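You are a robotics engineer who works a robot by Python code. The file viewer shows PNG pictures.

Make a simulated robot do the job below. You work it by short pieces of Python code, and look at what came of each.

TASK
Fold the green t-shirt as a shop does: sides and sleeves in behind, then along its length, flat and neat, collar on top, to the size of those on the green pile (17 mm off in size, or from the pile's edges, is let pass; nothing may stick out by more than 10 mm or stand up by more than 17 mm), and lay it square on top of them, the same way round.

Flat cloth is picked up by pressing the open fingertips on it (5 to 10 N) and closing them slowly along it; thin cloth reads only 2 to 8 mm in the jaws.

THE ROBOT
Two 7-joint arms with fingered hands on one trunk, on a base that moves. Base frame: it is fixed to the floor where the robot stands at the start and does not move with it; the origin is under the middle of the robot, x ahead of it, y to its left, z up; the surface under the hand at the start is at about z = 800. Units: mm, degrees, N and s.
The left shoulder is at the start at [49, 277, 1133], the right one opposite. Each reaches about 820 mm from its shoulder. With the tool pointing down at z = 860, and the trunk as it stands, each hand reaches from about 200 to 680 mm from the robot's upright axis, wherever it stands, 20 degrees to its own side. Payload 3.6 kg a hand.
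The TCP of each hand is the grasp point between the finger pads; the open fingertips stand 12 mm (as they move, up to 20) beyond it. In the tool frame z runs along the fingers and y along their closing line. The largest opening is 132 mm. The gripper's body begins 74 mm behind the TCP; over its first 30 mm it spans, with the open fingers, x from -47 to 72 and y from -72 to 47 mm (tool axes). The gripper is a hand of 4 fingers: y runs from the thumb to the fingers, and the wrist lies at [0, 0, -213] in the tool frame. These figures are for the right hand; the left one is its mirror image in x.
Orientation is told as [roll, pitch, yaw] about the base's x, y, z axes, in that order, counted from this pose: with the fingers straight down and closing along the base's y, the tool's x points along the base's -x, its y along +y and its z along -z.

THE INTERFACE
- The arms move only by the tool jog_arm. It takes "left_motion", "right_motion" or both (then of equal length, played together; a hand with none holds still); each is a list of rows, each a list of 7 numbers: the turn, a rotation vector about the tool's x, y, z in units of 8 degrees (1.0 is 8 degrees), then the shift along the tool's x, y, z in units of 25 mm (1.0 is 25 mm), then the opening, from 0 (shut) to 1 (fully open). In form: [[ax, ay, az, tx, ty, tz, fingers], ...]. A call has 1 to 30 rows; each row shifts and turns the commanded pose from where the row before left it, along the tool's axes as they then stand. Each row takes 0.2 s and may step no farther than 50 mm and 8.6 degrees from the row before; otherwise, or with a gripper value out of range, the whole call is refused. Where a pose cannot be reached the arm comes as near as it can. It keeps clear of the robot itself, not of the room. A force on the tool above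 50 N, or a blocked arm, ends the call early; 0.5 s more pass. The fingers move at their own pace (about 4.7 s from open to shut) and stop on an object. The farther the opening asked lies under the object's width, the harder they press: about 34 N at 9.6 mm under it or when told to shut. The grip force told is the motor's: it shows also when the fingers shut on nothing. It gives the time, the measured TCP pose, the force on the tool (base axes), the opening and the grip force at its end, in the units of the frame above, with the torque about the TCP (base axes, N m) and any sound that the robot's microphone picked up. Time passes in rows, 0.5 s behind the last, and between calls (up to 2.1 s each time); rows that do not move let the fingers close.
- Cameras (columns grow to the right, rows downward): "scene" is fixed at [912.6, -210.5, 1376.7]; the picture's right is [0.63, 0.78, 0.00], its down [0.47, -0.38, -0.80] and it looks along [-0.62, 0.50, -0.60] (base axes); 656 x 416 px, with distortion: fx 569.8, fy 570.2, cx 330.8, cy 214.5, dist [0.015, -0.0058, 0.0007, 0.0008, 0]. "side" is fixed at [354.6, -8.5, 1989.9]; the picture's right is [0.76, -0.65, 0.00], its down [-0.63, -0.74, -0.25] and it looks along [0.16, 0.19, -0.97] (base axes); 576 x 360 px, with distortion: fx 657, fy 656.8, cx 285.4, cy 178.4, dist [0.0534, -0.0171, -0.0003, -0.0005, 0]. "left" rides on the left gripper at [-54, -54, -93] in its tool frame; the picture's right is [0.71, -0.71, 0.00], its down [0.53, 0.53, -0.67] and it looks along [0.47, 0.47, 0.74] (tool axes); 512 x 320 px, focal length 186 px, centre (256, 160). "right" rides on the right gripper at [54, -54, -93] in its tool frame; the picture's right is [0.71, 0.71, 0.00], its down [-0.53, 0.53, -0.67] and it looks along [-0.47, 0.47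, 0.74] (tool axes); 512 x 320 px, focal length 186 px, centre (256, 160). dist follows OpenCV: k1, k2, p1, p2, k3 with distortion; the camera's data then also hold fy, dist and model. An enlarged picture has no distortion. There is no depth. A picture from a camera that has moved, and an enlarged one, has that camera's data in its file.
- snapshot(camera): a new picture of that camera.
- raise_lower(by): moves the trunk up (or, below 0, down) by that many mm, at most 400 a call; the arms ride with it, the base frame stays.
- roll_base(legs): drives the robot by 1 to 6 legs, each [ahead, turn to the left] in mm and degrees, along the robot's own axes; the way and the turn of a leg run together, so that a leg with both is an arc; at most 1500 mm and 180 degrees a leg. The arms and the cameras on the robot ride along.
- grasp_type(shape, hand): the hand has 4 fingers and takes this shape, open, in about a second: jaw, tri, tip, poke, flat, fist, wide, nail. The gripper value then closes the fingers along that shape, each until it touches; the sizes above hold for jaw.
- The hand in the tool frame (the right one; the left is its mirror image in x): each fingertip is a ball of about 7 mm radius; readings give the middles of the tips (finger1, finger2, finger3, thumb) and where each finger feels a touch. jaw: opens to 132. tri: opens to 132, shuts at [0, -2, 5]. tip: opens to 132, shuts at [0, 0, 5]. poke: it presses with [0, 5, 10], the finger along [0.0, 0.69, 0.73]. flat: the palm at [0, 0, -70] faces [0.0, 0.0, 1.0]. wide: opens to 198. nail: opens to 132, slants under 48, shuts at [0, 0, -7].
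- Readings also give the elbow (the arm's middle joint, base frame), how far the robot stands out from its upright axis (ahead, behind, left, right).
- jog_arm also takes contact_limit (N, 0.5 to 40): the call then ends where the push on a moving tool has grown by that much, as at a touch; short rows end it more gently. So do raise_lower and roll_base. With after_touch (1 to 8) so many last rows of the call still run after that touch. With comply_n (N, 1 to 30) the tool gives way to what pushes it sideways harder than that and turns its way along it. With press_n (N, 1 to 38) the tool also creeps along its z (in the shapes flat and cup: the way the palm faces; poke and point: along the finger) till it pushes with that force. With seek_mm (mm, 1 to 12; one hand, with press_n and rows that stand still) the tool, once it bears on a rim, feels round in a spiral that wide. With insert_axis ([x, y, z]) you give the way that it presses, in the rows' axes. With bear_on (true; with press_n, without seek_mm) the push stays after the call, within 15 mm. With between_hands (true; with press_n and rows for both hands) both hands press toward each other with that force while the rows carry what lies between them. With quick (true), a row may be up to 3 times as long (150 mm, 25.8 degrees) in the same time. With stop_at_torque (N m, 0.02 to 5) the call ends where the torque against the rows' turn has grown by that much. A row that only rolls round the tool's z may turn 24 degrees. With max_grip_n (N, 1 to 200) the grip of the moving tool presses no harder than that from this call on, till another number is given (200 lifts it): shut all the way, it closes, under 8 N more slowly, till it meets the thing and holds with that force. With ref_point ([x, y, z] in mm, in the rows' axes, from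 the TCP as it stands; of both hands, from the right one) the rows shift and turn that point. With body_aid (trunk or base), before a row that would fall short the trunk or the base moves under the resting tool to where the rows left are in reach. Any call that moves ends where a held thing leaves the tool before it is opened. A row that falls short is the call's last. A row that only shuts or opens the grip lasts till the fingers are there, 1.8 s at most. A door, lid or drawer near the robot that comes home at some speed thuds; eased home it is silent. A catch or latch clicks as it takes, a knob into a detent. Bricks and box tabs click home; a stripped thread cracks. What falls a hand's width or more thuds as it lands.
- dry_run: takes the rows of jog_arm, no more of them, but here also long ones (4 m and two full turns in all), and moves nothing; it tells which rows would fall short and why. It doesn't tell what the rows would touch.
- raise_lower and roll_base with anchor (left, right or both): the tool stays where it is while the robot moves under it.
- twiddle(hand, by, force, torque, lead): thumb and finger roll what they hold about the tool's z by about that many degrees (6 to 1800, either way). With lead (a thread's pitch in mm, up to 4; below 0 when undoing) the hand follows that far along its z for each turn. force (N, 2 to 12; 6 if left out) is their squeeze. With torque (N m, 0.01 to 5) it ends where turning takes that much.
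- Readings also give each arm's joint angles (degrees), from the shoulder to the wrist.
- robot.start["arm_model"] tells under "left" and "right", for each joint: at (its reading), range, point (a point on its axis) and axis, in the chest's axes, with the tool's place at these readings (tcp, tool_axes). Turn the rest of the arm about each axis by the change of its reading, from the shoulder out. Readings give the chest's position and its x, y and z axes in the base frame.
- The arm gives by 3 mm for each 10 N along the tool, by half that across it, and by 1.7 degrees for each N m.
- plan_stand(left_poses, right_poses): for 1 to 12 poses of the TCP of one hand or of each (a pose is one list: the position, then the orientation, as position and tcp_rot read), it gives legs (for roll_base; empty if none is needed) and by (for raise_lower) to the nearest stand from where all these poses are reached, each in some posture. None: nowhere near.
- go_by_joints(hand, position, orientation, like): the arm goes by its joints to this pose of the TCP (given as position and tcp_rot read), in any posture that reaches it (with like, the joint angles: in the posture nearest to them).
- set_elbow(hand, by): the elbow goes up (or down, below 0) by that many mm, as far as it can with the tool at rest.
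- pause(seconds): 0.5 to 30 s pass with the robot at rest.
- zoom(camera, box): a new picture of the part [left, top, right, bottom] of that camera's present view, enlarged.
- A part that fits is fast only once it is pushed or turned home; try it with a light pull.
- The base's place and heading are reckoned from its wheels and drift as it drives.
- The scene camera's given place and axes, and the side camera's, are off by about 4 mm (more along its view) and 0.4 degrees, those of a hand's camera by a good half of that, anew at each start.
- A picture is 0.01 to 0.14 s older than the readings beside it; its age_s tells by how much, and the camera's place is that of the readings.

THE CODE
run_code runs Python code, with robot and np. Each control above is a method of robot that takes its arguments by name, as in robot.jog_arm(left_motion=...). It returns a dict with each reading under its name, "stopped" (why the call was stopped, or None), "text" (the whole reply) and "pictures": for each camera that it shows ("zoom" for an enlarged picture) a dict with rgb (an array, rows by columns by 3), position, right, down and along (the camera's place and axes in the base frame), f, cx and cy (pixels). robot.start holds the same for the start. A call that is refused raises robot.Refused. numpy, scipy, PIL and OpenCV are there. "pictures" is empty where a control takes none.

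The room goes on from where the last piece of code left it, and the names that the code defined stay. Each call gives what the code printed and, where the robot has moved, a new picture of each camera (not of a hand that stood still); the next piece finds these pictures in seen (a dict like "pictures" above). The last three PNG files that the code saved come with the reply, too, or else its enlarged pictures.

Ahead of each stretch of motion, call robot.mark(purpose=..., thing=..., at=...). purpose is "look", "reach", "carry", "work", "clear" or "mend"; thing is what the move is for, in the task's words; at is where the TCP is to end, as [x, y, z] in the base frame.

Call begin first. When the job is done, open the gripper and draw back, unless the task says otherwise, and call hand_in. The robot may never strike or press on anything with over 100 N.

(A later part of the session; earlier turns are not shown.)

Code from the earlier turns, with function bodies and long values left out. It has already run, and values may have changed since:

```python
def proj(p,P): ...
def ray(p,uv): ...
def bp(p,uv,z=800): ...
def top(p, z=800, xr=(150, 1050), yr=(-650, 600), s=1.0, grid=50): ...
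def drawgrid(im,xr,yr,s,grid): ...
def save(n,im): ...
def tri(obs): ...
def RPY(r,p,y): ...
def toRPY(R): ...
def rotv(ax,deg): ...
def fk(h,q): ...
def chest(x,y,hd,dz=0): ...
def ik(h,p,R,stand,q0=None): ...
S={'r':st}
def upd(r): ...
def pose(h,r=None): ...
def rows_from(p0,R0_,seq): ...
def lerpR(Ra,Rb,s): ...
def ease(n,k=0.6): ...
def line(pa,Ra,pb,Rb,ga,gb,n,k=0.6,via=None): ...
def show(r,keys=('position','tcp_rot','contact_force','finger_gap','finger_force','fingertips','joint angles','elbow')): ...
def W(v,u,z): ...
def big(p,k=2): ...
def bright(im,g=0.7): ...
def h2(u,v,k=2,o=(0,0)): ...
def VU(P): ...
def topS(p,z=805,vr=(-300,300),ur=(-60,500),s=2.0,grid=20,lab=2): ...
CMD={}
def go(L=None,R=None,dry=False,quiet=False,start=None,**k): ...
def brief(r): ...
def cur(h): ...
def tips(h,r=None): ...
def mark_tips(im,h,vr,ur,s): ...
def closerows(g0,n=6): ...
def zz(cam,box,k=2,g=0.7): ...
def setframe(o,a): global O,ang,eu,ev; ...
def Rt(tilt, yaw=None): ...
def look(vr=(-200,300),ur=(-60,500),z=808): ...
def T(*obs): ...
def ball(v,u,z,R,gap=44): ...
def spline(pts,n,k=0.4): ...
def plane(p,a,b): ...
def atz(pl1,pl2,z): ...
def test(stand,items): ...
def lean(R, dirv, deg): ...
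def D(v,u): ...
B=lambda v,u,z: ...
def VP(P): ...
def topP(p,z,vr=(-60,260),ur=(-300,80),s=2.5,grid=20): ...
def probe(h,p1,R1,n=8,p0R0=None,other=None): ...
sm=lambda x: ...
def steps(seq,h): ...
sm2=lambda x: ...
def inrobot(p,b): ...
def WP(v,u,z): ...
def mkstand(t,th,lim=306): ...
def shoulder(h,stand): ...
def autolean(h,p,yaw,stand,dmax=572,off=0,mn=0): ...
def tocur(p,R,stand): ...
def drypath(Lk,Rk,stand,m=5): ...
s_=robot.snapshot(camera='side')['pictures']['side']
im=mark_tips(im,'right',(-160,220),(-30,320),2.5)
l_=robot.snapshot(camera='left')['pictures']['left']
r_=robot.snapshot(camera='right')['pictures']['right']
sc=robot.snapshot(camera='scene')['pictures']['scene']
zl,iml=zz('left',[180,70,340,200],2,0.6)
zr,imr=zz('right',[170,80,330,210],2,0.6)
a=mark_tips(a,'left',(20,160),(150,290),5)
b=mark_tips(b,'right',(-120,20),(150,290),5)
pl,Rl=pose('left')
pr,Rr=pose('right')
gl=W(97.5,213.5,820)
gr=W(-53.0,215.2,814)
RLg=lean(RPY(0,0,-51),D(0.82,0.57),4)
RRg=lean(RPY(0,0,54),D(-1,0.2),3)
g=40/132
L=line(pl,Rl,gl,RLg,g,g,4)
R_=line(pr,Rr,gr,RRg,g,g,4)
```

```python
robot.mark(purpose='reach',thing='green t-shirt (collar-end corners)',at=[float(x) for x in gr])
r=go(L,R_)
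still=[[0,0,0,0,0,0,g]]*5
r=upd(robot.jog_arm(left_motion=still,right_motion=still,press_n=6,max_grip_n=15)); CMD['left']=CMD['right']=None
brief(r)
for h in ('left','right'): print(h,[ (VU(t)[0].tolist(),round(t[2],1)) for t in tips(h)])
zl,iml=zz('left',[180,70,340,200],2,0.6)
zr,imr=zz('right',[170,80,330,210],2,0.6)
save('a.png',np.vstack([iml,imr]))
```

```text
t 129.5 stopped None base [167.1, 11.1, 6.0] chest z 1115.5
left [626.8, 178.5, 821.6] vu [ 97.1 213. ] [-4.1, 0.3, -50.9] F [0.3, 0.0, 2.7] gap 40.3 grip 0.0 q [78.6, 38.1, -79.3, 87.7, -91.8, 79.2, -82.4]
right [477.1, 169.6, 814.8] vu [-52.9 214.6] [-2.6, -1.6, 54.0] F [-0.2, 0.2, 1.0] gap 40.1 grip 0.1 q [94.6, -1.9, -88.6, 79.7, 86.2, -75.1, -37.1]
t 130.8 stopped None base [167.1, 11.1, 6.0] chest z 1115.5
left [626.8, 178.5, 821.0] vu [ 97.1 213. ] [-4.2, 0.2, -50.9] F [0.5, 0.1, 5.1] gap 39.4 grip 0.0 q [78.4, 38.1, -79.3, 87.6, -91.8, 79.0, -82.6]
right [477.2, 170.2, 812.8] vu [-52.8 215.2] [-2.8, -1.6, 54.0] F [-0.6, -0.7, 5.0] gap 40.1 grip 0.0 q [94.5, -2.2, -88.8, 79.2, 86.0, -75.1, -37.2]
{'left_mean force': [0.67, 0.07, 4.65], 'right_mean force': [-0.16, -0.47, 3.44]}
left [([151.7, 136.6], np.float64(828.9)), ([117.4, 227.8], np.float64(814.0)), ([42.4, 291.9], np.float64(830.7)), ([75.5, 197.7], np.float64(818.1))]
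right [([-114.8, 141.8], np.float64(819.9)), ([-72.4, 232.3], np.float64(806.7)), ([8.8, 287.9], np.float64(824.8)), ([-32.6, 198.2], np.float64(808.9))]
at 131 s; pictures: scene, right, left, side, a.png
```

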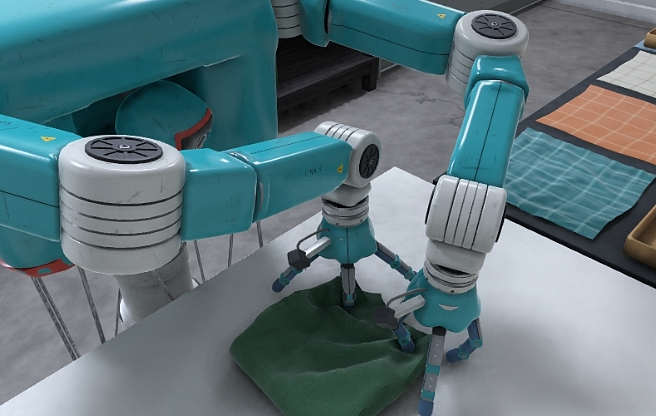

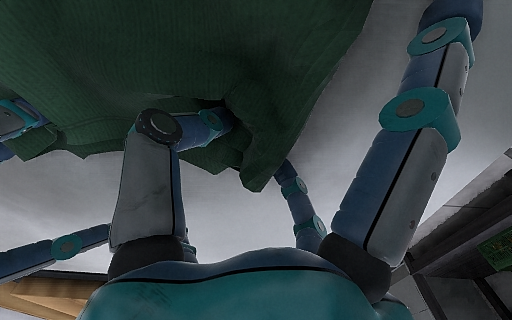

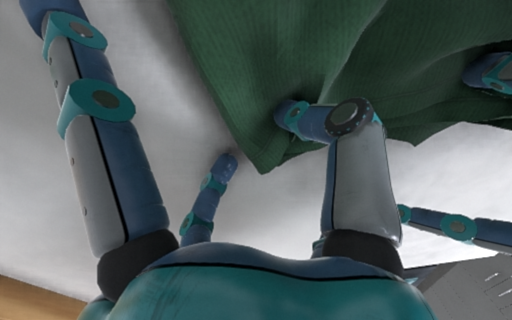

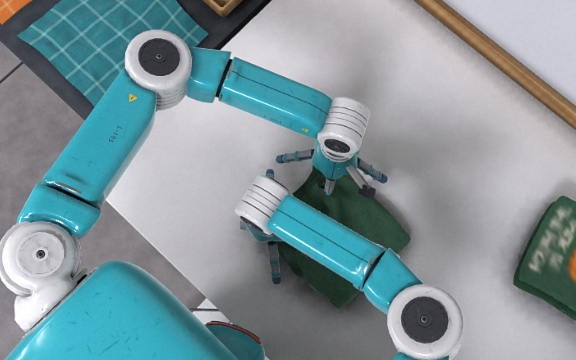

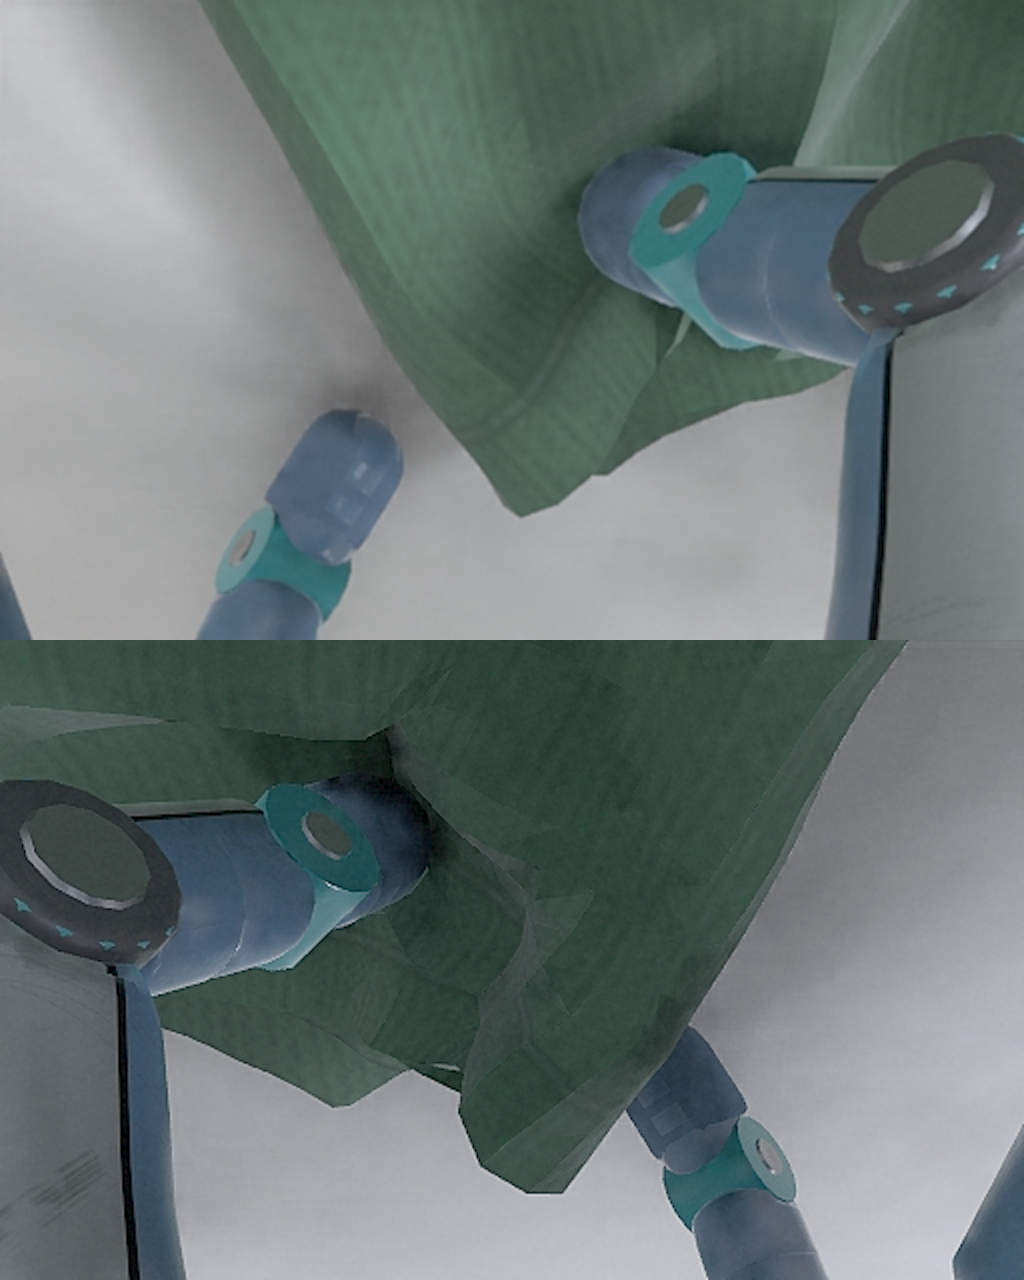

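```python
print([l for l in S['r']['text'].split('\n') if 'touch' in l])
def about(h,deg,n):
    p,R=pose(h); t=tips(h); piv=t[3]; dv=(t[1]-t[3])[:2]; out=[]
    for s in ease(n,0.3):
        Q=lean(np.eye(3),dv,deg*s); out.append((piv+Q@(p-piv),Q@R,g))
    return out
L=about('left',6,3); R_=about('right',6,3)
d=go(L,R_,dry=True)
```

```text
[]
every row is in reach
left fingertips at the last pose, as now bent (base frame): [[687.0, 107.0, 823.0], [646.0, 195.0, 806.0], [568.0, 254.0, 824.0], [607.0, 162.0, 815.0]]
right fingertips at the last pose, as now bent (base frame): [[420.0, 93.0, 814.0], [457.0, 185.0, 799.0], [532.0, 249.0, 819.0], [499.0, 155.0, 807.0]]
at 131 s; pictures: scene, side
```

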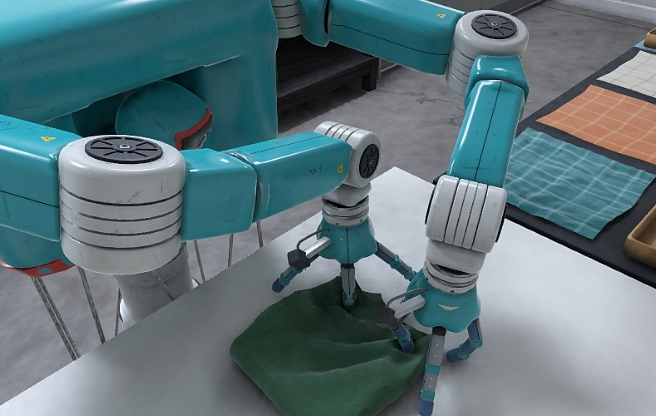

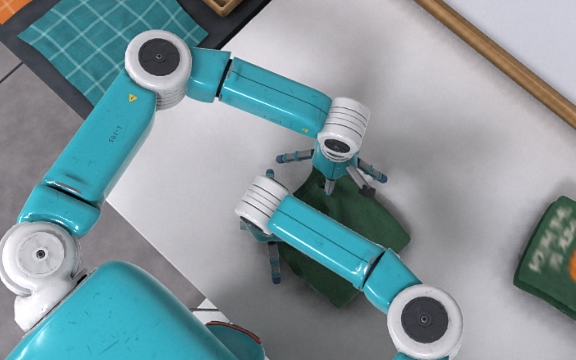

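```python
robot.mark(purpose='reach',thing='green t-shirt (collar-end corners)',at=[float(x) for x in R_[-1][0]])
cl=[[0,0,0,0,0,0,x/132] for x in (40,40,32,26,20,15,10,5,0,0,0)]
lm=rows_from(*pose('left'),L)+cl; rm=rows_from(*pose('right'),R_)+cl
r=upd(robot.jog_arm(left_motion=lm,right_motion=rm,press_n=7,max_grip_n=15)); CMD['left']=CMD['right']=None
brief(r)
for h in ('left','right'): print(h,[ (VU(t)[0].tolist(),round(t[2],1)) for t in tips(h)])
zl,iml=zz('left',[180,70,340,200],2,0.6)
zr,imr=zz('right',[170,80,330,210],2,0.6)
save('a.png',np.vstack([iml,imr]))
```

```text
t 131.9 stopped stopped in row 4 (right hand): the arm was blocked (upper arm on the robot's body); the commanded pose is now the measured one base [167.1, 11.1, 6.0] chest z 1115.4
left [627.9, 179.4, 819.9] vu [ 98.2 213.8] [-8.4, -0.1, -50.7] F [0.6, 0.6, 2.3] gap 40.3 grip 0.1 q [77.3, 38.1, -77.8, 84.4, -88.0, 79.3, -86.7]
right [476.5, 170.8, 812.9] vu [-53.4 215.8] [-6.5, -1.4, 54.0] F [-0.8, 0.3, 3.2] gap 40.3 grip 0.0 q [96.0, -4.3, -89.8, 78.1, 85.3, -77.1, -35.6]
{'right_touch': [None, [2.7, 26.0, 13.1], None, None], 'the right upper arm leant on something, up to 35 N': '', 'hardest press of base, trunk or arm so far': '32 N', 'stops so far': 1, 'stopped in row 4 (right hand)': "the arm was blocked (upper arm on the robot's body); the commanded pose is now the measured one"}
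left [([155.0, 136.7], np.float64(828.7)), ([118.1, 228.4], np.float64(811.1)), ([43.9, 293.0], np.float64(829.0)), ([74.3, 197.1], np.float64(818.0))]
right [([-116.0, 142.8], np.float64(820.3)), ([-72.7, 232.6], np.float64(805.2)), ([7.8, 289.0], np.float64(824.6)), ([-31.6, 198.0], np.float64(809.9))]
at 132 s; hardest press of base, trunk or arm so far: 32 N; pictures: scene, right, left, side, a.png
```

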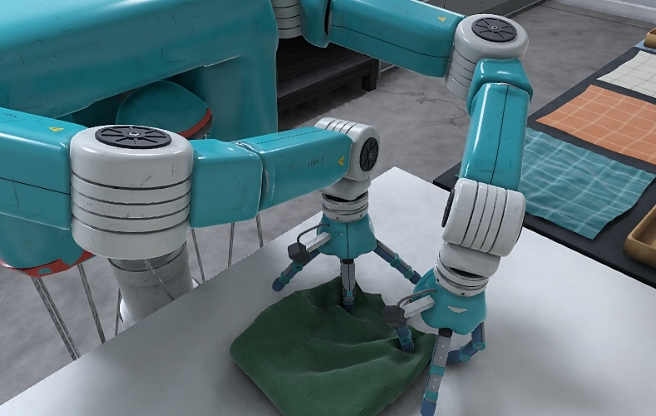

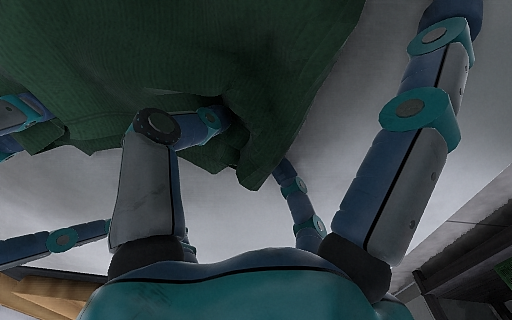

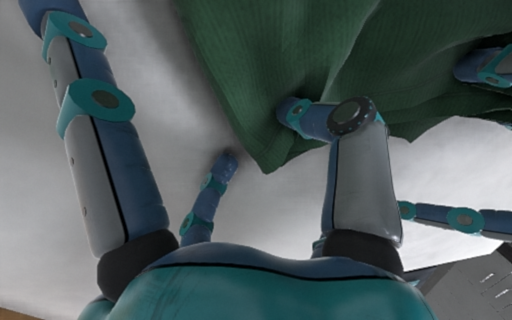

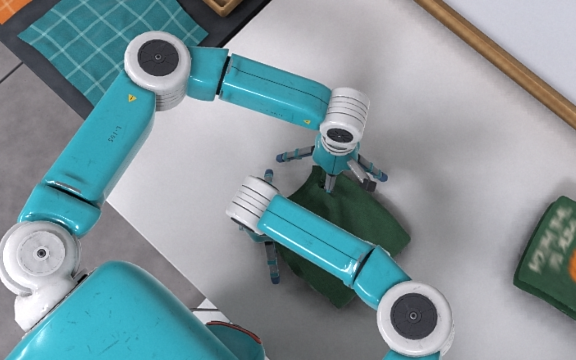

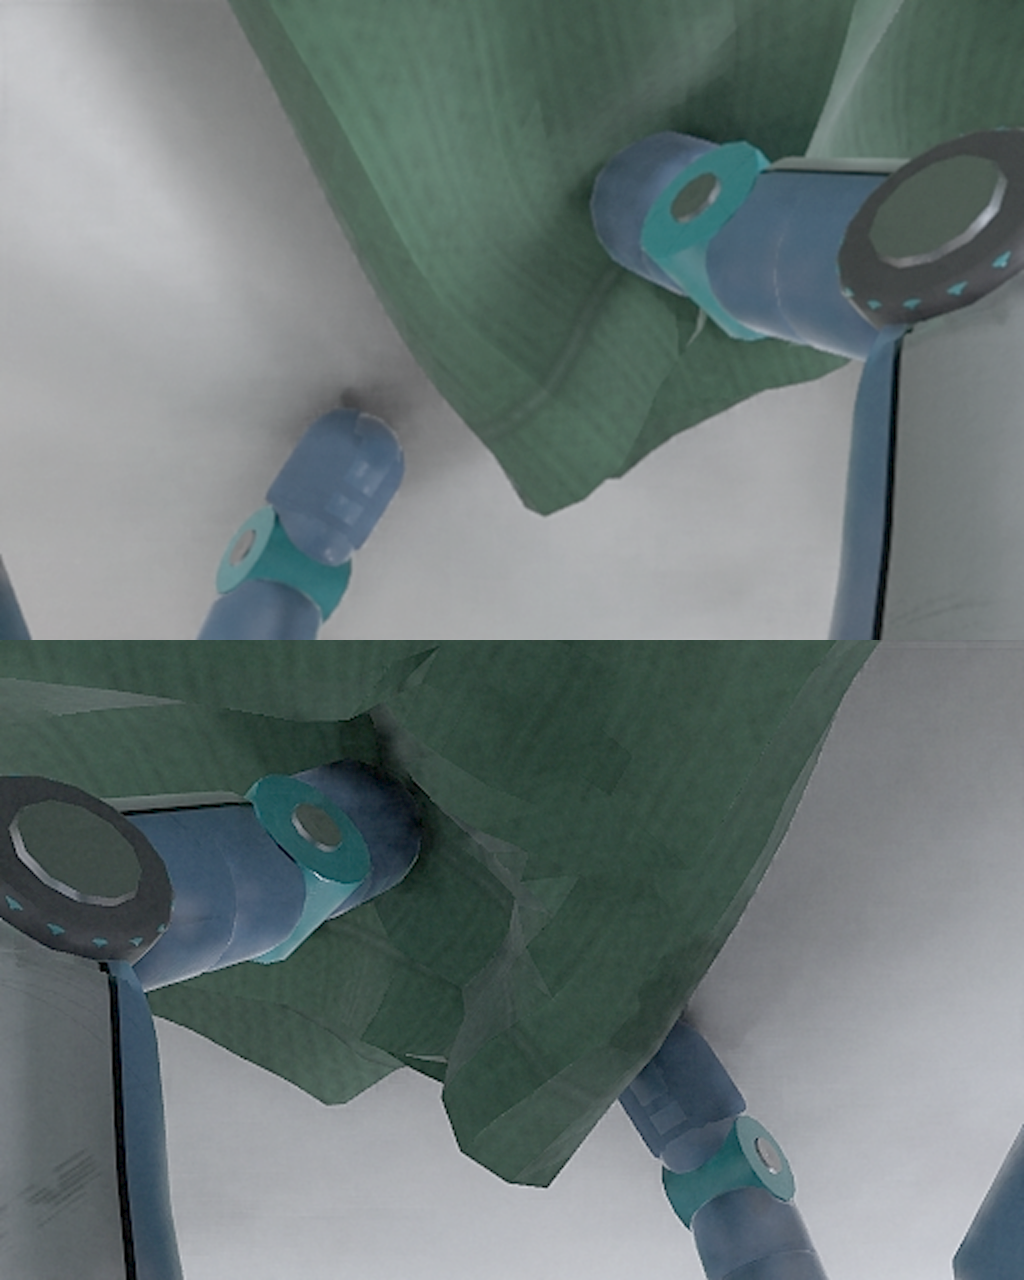

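```python
CMD['left']=CMD['right']=None
pr,Rr=pose('right')
gr=W(-53.0,215.0,812.2); RRg=lean(RPY(0,0,54),D(-1,-0.25),3.5)
R_=line(pr,Rr,gr,RRg,g,g,2)
robot.mark(purpose='mend',thing='green t-shirt (near corner): free the right arm from the body',at=[float(x) for x in gr])
r=go(None,R_)
for h in ('left','right'): print(h,[ (VU(t)[0].tolist(),round(t[2],1)) for t in tips(h)])
```

```text
t 133.2 stopped None base [167.1, 11.1, 6.0] chest z 1115.5
left [627.6, 179.2, 820.0] vu [ 97.9 213.7] [-8.4, -0.1, -50.7] F [0.1, 0.5, 2.8] gap 38.9 grip 0.1 q [77.3, 38.1, -77.8, 84.5, -88.0, 79.3, -86.6]
right [477.0, 170.5, 813.1] vu [-52.9 215.5] [-2.2, -3.0, 54.1] F [0.1, -1.5, 5.1] gap 42.0 grip 0.1 q [94.1, -1.3, -88.8, 81.1, 84.5, -74.0, -36.1]
{'the right upper arm leant on something, up to 25 N': '', 'hardest press of base, trunk or arm so far': '32 N', 'stops so far': 1}
left [([154.7, 136.5], np.float64(828.8)), ([117.7, 228.2], np.float64(811.2)), ([43.5, 292.8], np.float64(829.1)), ([75.7, 197.7], np.float64(817.6))]
right [([-114.9, 141.8], np.float64(817.9)), ([-73.3, 233.1], np.float64(807.4)), ([8.4, 288.0], np.float64(827.4)), ([-32.2, 197.9], np.float64(809.2))]
at 133 s; hardest press of base, trunk or arm so far: 32 N; pictures: scene, right, side
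```

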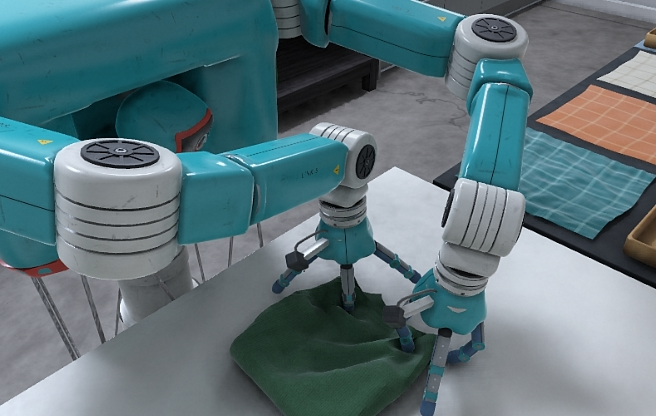

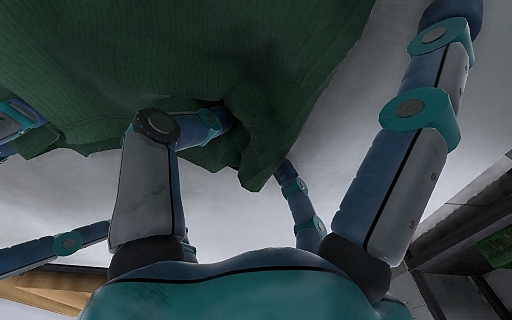

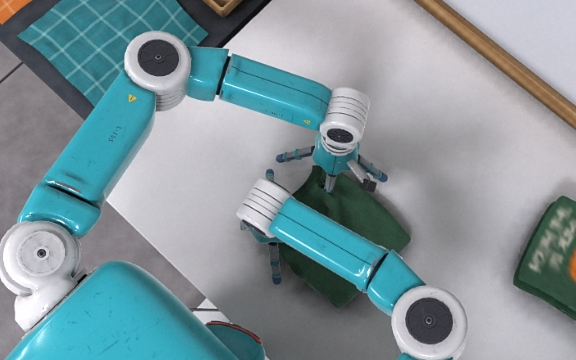

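```python
robot.mark(purpose='reach',thing='green t-shirt (collar-end corners)',at=[float(x) for x in gr])
cl=[[0,0,0,0,0,0,x/132] for x in (40,40,40,32,26,20,15,10,5,0,0,0)]
r=upd(robot.jog_arm(left_motion=cl,right_motion=cl,press_n=6,max_grip_n=15)); CMD['left']=CMD['right']=None
brief(r)
for h in ('left','right'): print(h,[ (VU(t)[0].tolist(),round(t[2],1)) for t in tips(h)])
zl,iml=zz('left',[180,70,340,200],2,0.6)
zr,imr=zz('right',[170,80,330,210],2,0.6)
save('a.png',np.vstack([iml,imr]))
```

```text
t 135.4 stopped stopped in row 4 (left hand): the held thing left the tool; the commanded pose is now the measured one base [167.1, 11.1, 6.0] chest z 1115.4
left [627.6, 178.3, 817.9] vu [ 97.8 212.8] [-8.4, -0.1, -50.7] F [0.2, 0.7, 4.8] gap 34.1 grip 0.1 q [77.2, 37.8, -77.9, 84.3, -88.2, 79.2, -86.6]
right [478.6, 169.8, 811.5] vu [-51.4 214.7] [-2.1, -3.1, 54.1] F [0.7, -0.6, 1.7] gap 21.1 grip 8.6 q [93.9, -1.0, -88.8, 81.1, 84.4, -73.8, -36.3]
{'left_mean force': [-0.26, 0.32, 3.44], 'left_touch': [None, [-0.7, 19.0, 11.7], None, None], 'right_mean force': [0.86, -0.86, 4.54], 'hardest press of base, trunk or arm so far': '32 N', 'stops so far': 1, 'stopped in row 4 (left hand)': 'the held thing left the tool; the commanded pose is now the measured one'}
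left [([154.3, 134.7], np.float64(828.0)), ([114.5, 224.9], np.float64(809.2)), ([43.5, 291.9], np.float64(827.0)), ([77.4, 198.8], np.float64(816.4))]
right [([-104.7, 150.5], np.float64(808.1)), ([-57.2, 219.6], np.float64(810.7)), ([3.1, 279.7], np.float64(817.0)), ([-40.8, 206.9], np.float64(810.8))]
at 136 s; hardest press of base, trunk or arm so far: 32 N; pictures: scene, right, left, side, a.png
```

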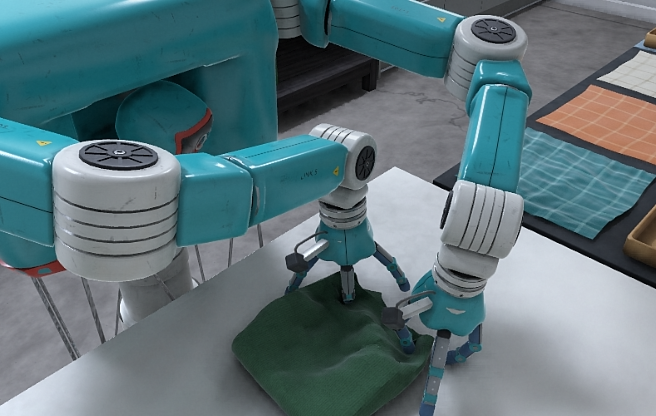

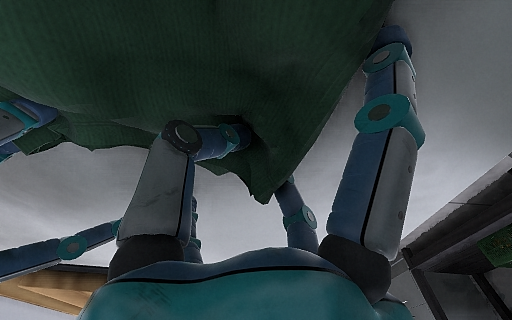

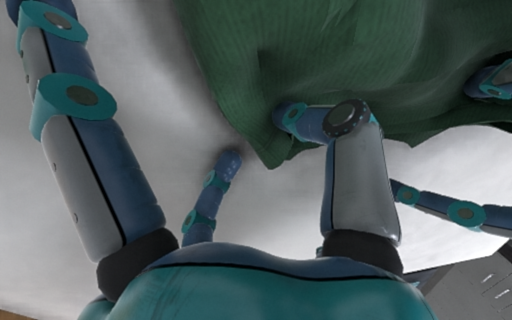

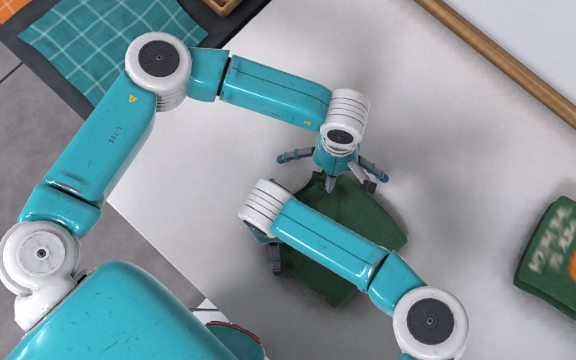

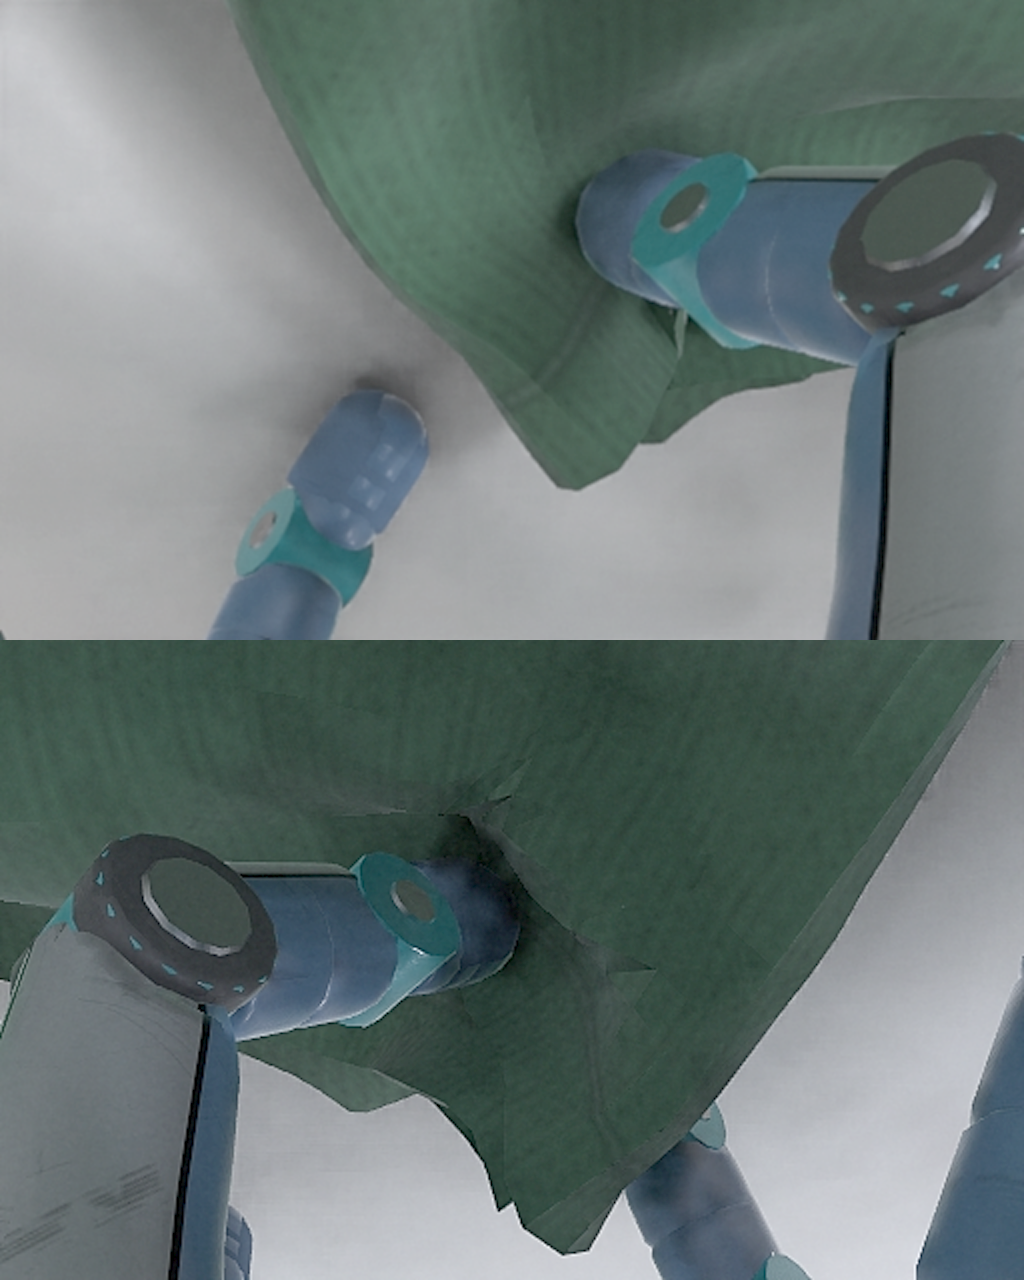

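```python
l_=robot.snapshot(camera='left')['pictures']['left']; r_=robot.snapshot(camera='right')['pictures']['right']
a=topS(l_,818,(20,160),(150,290),5,10); a=mark_tips(a,'left',(20,160),(150,290),5)
b=topS(r_,822,(-120,20),(150,290),5,10); b=mark_tips(b,'right',(-120,20),(150,290),5)
save('c.png',np.hstack([a,b]))
z1,im1=zz('scene',[220,250,480,416],2,0.7); save('a.png',im1)
print(S['r']['text'])
```

```text
t: 135.4
left_position: [627.6, 178.3, 817.9]
left_tcp_rot: [-8.4, -0.1, -50.7]
left_contact_force: [0.2, 0.7, 4.8]
left_mean force: [-0.26, 0.32, 3.44]
left_torque: [-0.05, 0.03, 0.0]
left_finger_gap: 34.1
left_finger_force: 0.1
left_shape: tip
left_fingertips: [[-96.4, -0.5, -10.0], [0.3, 21.7, 5.6], [96.0, 0.0, -9.4], [0.4, -24.3, 5.1]]
left_touch: [-, [-0.7, 19.0, 11.7], -, -]
left_joint angles: [77.2, 37.8, -77.9, 84.3, -88.2, 79.2, -86.6]
left_elbow: [468.1, 416.0, 1083.9]
right_position: [478.6, 169.8, 811.5]
right_tcp_rot: [-2.1, -3.1, 54.1]
right_contact_force: [0.7, -0.6, 1.7]
right_mean force: [0.86, -0.86, 4.54]
right_torque: [-0.02, -0.01, -0.01]
right_finger_gap: 21.1
right_finger_force: 8.6
right_shape: tip
right_fingertips: [[83.5, -0.3, -1.1], [0.0, 7.7, 0.5], [-85.0, -0.1, -0.9], [-0.8, -13.1, 1.2]]
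right_joint angles: [93.9, -1.0, -88.8, 81.1, 84.4, -73.8, -36.3]
right_elbow: [515.9, -108.1, 1106.1]
left joints allow a turn about the tool's z of: [80.0, -260.0]
right joints allow a turn about the tool's z of: [210.0, -130.0]
trunk travel left (down, up): [-393.0, 283.0]
robot x, y, heading: [167.1, 11.1, 6.0]
stands out: [550.0, 260.0, 440.0, 360.0]
chest position: [176.4, 6.0, 1115.4]
chest axes: [[0.9933, 0.1075, -0.0418], [-0.1076, 0.9942, 0.0], [0.0416, 0.0045, 0.9991]]
hardest press of base, trunk or arm so far: 32 N
stops so far: 1
stopped in row 4 (left hand): the held thing left the tool; the commanded pose is now the measured one
at 136 s; hardest press of base, trunk or arm so far: 32 N; pictures: c.png, a.png
```

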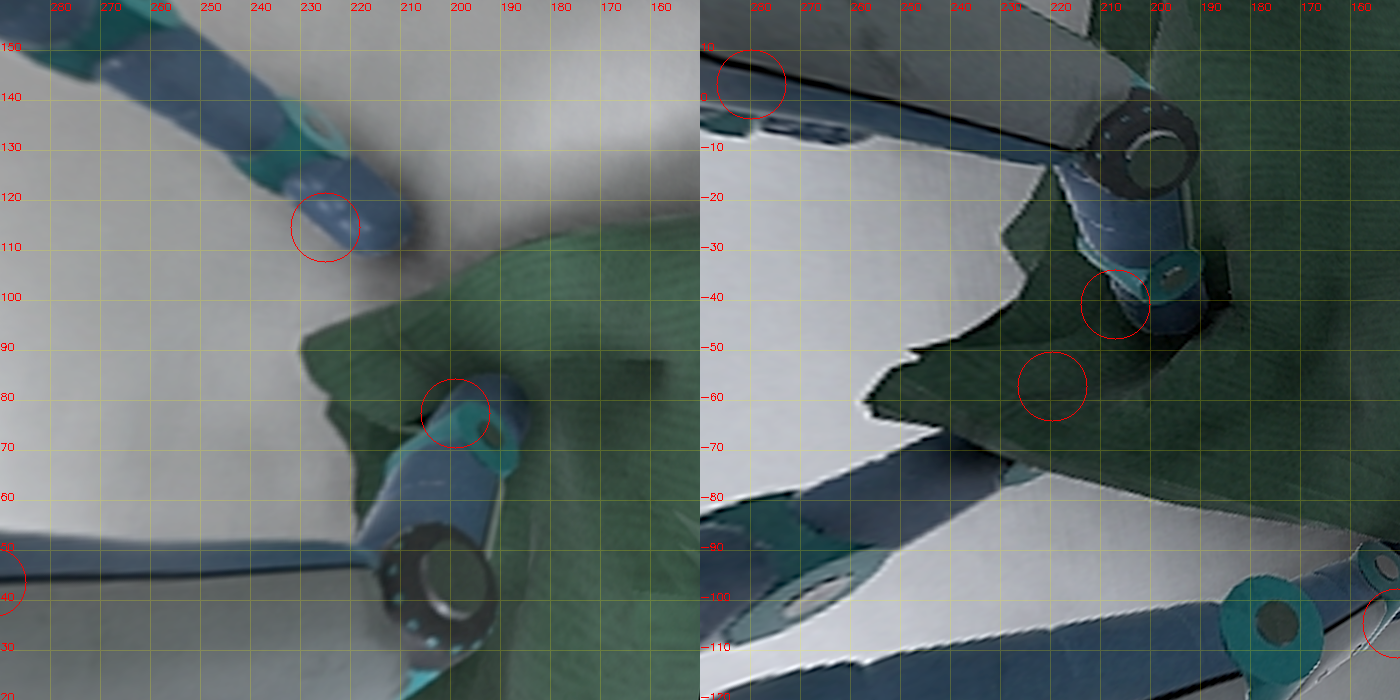

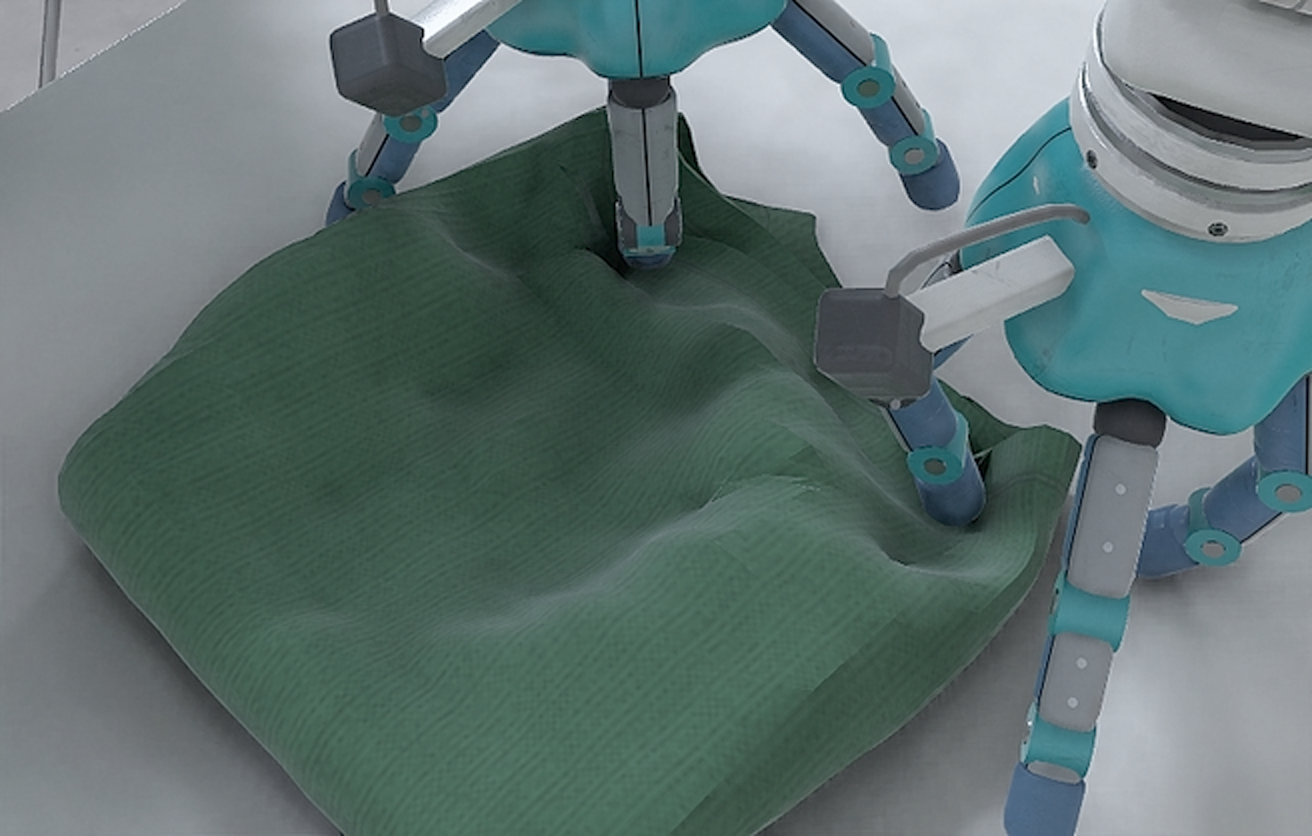

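```python
CMD['left']=CMD['right']=None
pl,Rl=pose('left'); pr,Rr=pose('right')
dL=D(0.82,0.57)
def fromthumb(T0,gap,le,yaw=-51):
    R=lean(RPY(0,0,yaw),dL,le); return (T0-R@np.array([0,-(gap+14)/2,5.]),R,gap/132)
T0=W(69.5,198.5,817.5)
p1,R1,g1=fromthumb(T0,42,7)
pts=spline([pl,pl+[0,0,13],(pl+p1)/2+[0,0,18],p1+[0,0,12],p1],8,k=0.2)
gs=[36,42,42,42,42,42,42,42]
L=[(p,lerpR(Rl,R1,(i+1)/8),gs[i]/132) for i,p in enumerate(pts)]
R_=[(pr,Rr,0.0)]*8
print(steps(L,'left'),VU(p1),p1)
robot.mark(purpose='mend',thing='green t-shirt (far collar-end corner)',at=[float(x) for x in p1])
r=go(L,R_,max_grip_n=15)
for h in ('left','right'): print(h,[ (VU(t)[0].tolist(),round(t[2],1)) for t in tips(h)])
zl,iml=zz('left',[180,70,340,200],2,0.6)
zr,imr=zz('right',[170,80,330,210],2,0.6)
save('a.png',np.vstack([iml,imr]))
```

```text
(np.float64(0.2), np.float64(5.9)) [[ 92.8 214.8]] [622.38832155 179.96432022 819.05040911]
t 138.1 stopped None base [167.1, 11.1, 6.0] chest z 1115.5
left [621.0, 178.9, 819.4] vu [ 91.3 213.8] [-7.0, -0.1, -51.3] F [-0.6, 0.6, 4.0] gap 41.5 grip 0.0 q [77.3, 38.7, -78.3, 87.3, -89.7, 78.9, -84.7]
right [478.1, 169.8, 811.8] vu [-51.9 214.7] [-2.1, -3.2, 54.0] F [1.0, -0.3, 2.6] gap 14.9 grip 14.9 q [93.9, -1.0, -88.8, 81.3, 84.4, -73.8, -36.1]
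{'hardest press of base, trunk or arm so far': '32 N', 'stops so far': 1}
left [([146.8, 135.0], np.float64(829.6)), ([113.4, 229.2], np.float64(810.9)), ([38.4, 292.6], np.float64(829.3)), ([68.1, 197.5], np.float64(817.8))]
right [([-99.6, 158.5], np.float64(803.6)), ([-57.1, 219.8], np.float64(809.5)), ([-2.8, 271.9], np.float64(811.9)), ([-44.3, 208.2], np.float64(809.7))]
at 138 s; hardest press of base, trunk or arm so far: 32 N; pictures: scene, left, side, a.png
```

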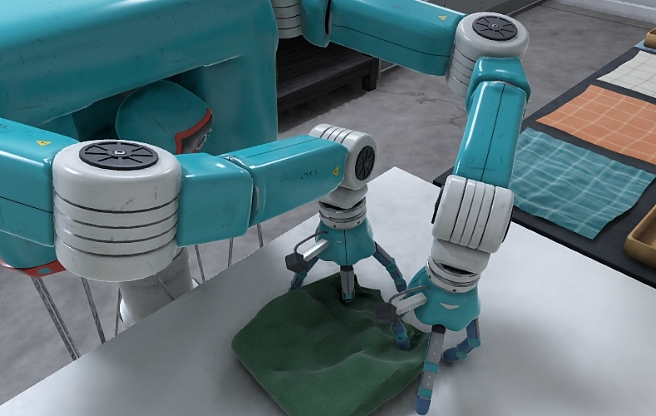

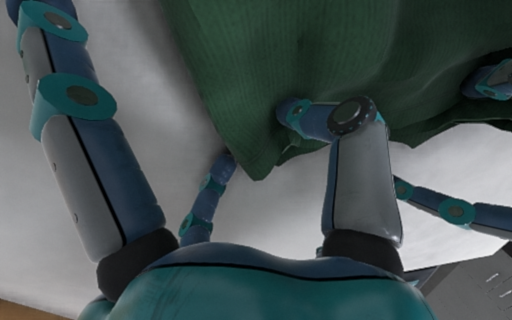

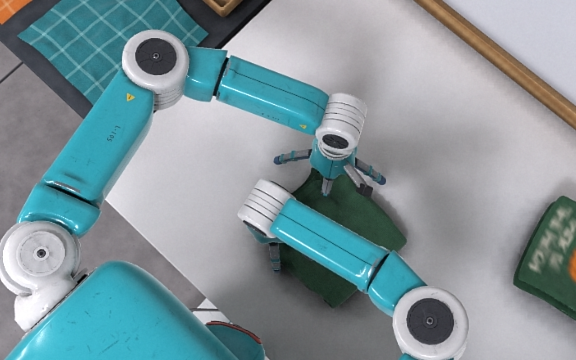

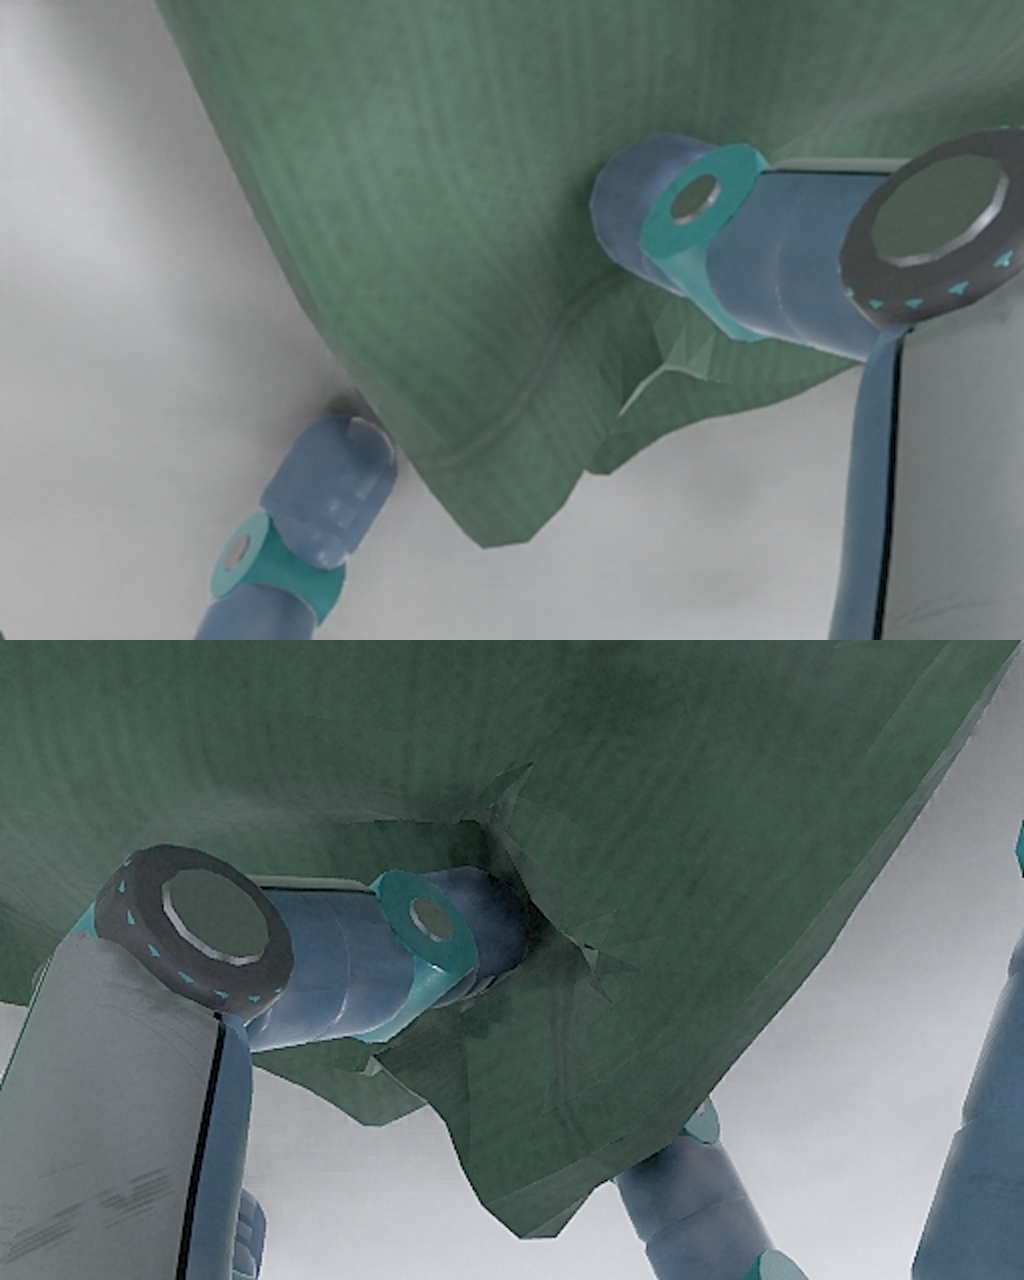

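```python
CMD['left']=CMD['right']=None
pl,Rl=pose('left'); T0=tips('left')[3]
L=[]
for gap,le,dd in ((36,7.5,0.5),(30,8.2,1),(24,9,1.5),(18,10,2),(13,11,2.5)):
    Td=T0+np.r_[dL[:2]/np.linalg.norm(dL[:2])*dd,0]
    L.append(fromthumb(Td,gap,le,-51.3))
L+= [(L[-1][0],L[-1][1],x/132) for x in (6,0,0,0)]
print(steps(L,'left'),VU(L[-1][0]),L[-1][0])
robot.mark(purpose='reach',thing='green t-shirt (far collar-end corner)',at=[float(x) for x in L[-1][0]])
r=go(L,None,press_n=6,max_grip_n=15)
for h in ('left','right'): print(h,[ (VU(t)[0].tolist(),round(t[2],1)) for t in tips(h)])
zl,iml=zz('left',[180,70,340,200],2,0.6)
z1,im1=zz('scene',[220,250,480,416],2,0.7)
save('a.png',iml); save('b.png',im1)
```

```text
(np.float64(1.0), np.float64(2.5)) [[ 81.8 207. ]] [611.99625496 171.43436178 820.18218101]
t 141.1 stopped None base [167.1, 11.1, 6.0] chest z 1115.4
left [612.1, 171.0, 818.9] vu [ 81.9 206.6] [-11.2, -0.1, -51.1] F [-1.3, -1.0, 5.5] gap 10.6 grip 15.0 q [76.3, 38.4, -77.1, 86.4, -86.4, 79.3, -86.0]
right [478.0, 169.7, 811.9] vu [-52.  214.6] [-2.1, -3.2, 54.1] F [1.1, -0.2, 2.9] gap 14.9 grip 14.6 q [93.9, -1.0, -88.8, 81.3, 84.4, -73.8, -36.1]
{'left_mean force': [-0.97, -0.64, 5.96], 'right_mean force': [1.14, -0.26, 2.88], 'hardest press of base, trunk or arm so far': '32 N', 'stops so far': 1}
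left [([125.5, 143.3], np.float64(815.2)), ([87.8, 210.5], np.float64(814.1)), ([35.9, 272.1], np.float64(816.2)), ([73.0, 201.5], np.float64(816.4))]
right [([-99.6, 158.3], np.float64(803.7)), ([-57.2, 219.7], np.float64(809.6)), ([-3.0, 271.9], np.float64(812.0)), ([-44.4, 208.2], np.float64(809.8))]
at 141 s; hardest press of base, trunk or arm so far: 32 N; pictures: scene, left, side, a.png, b.png
```

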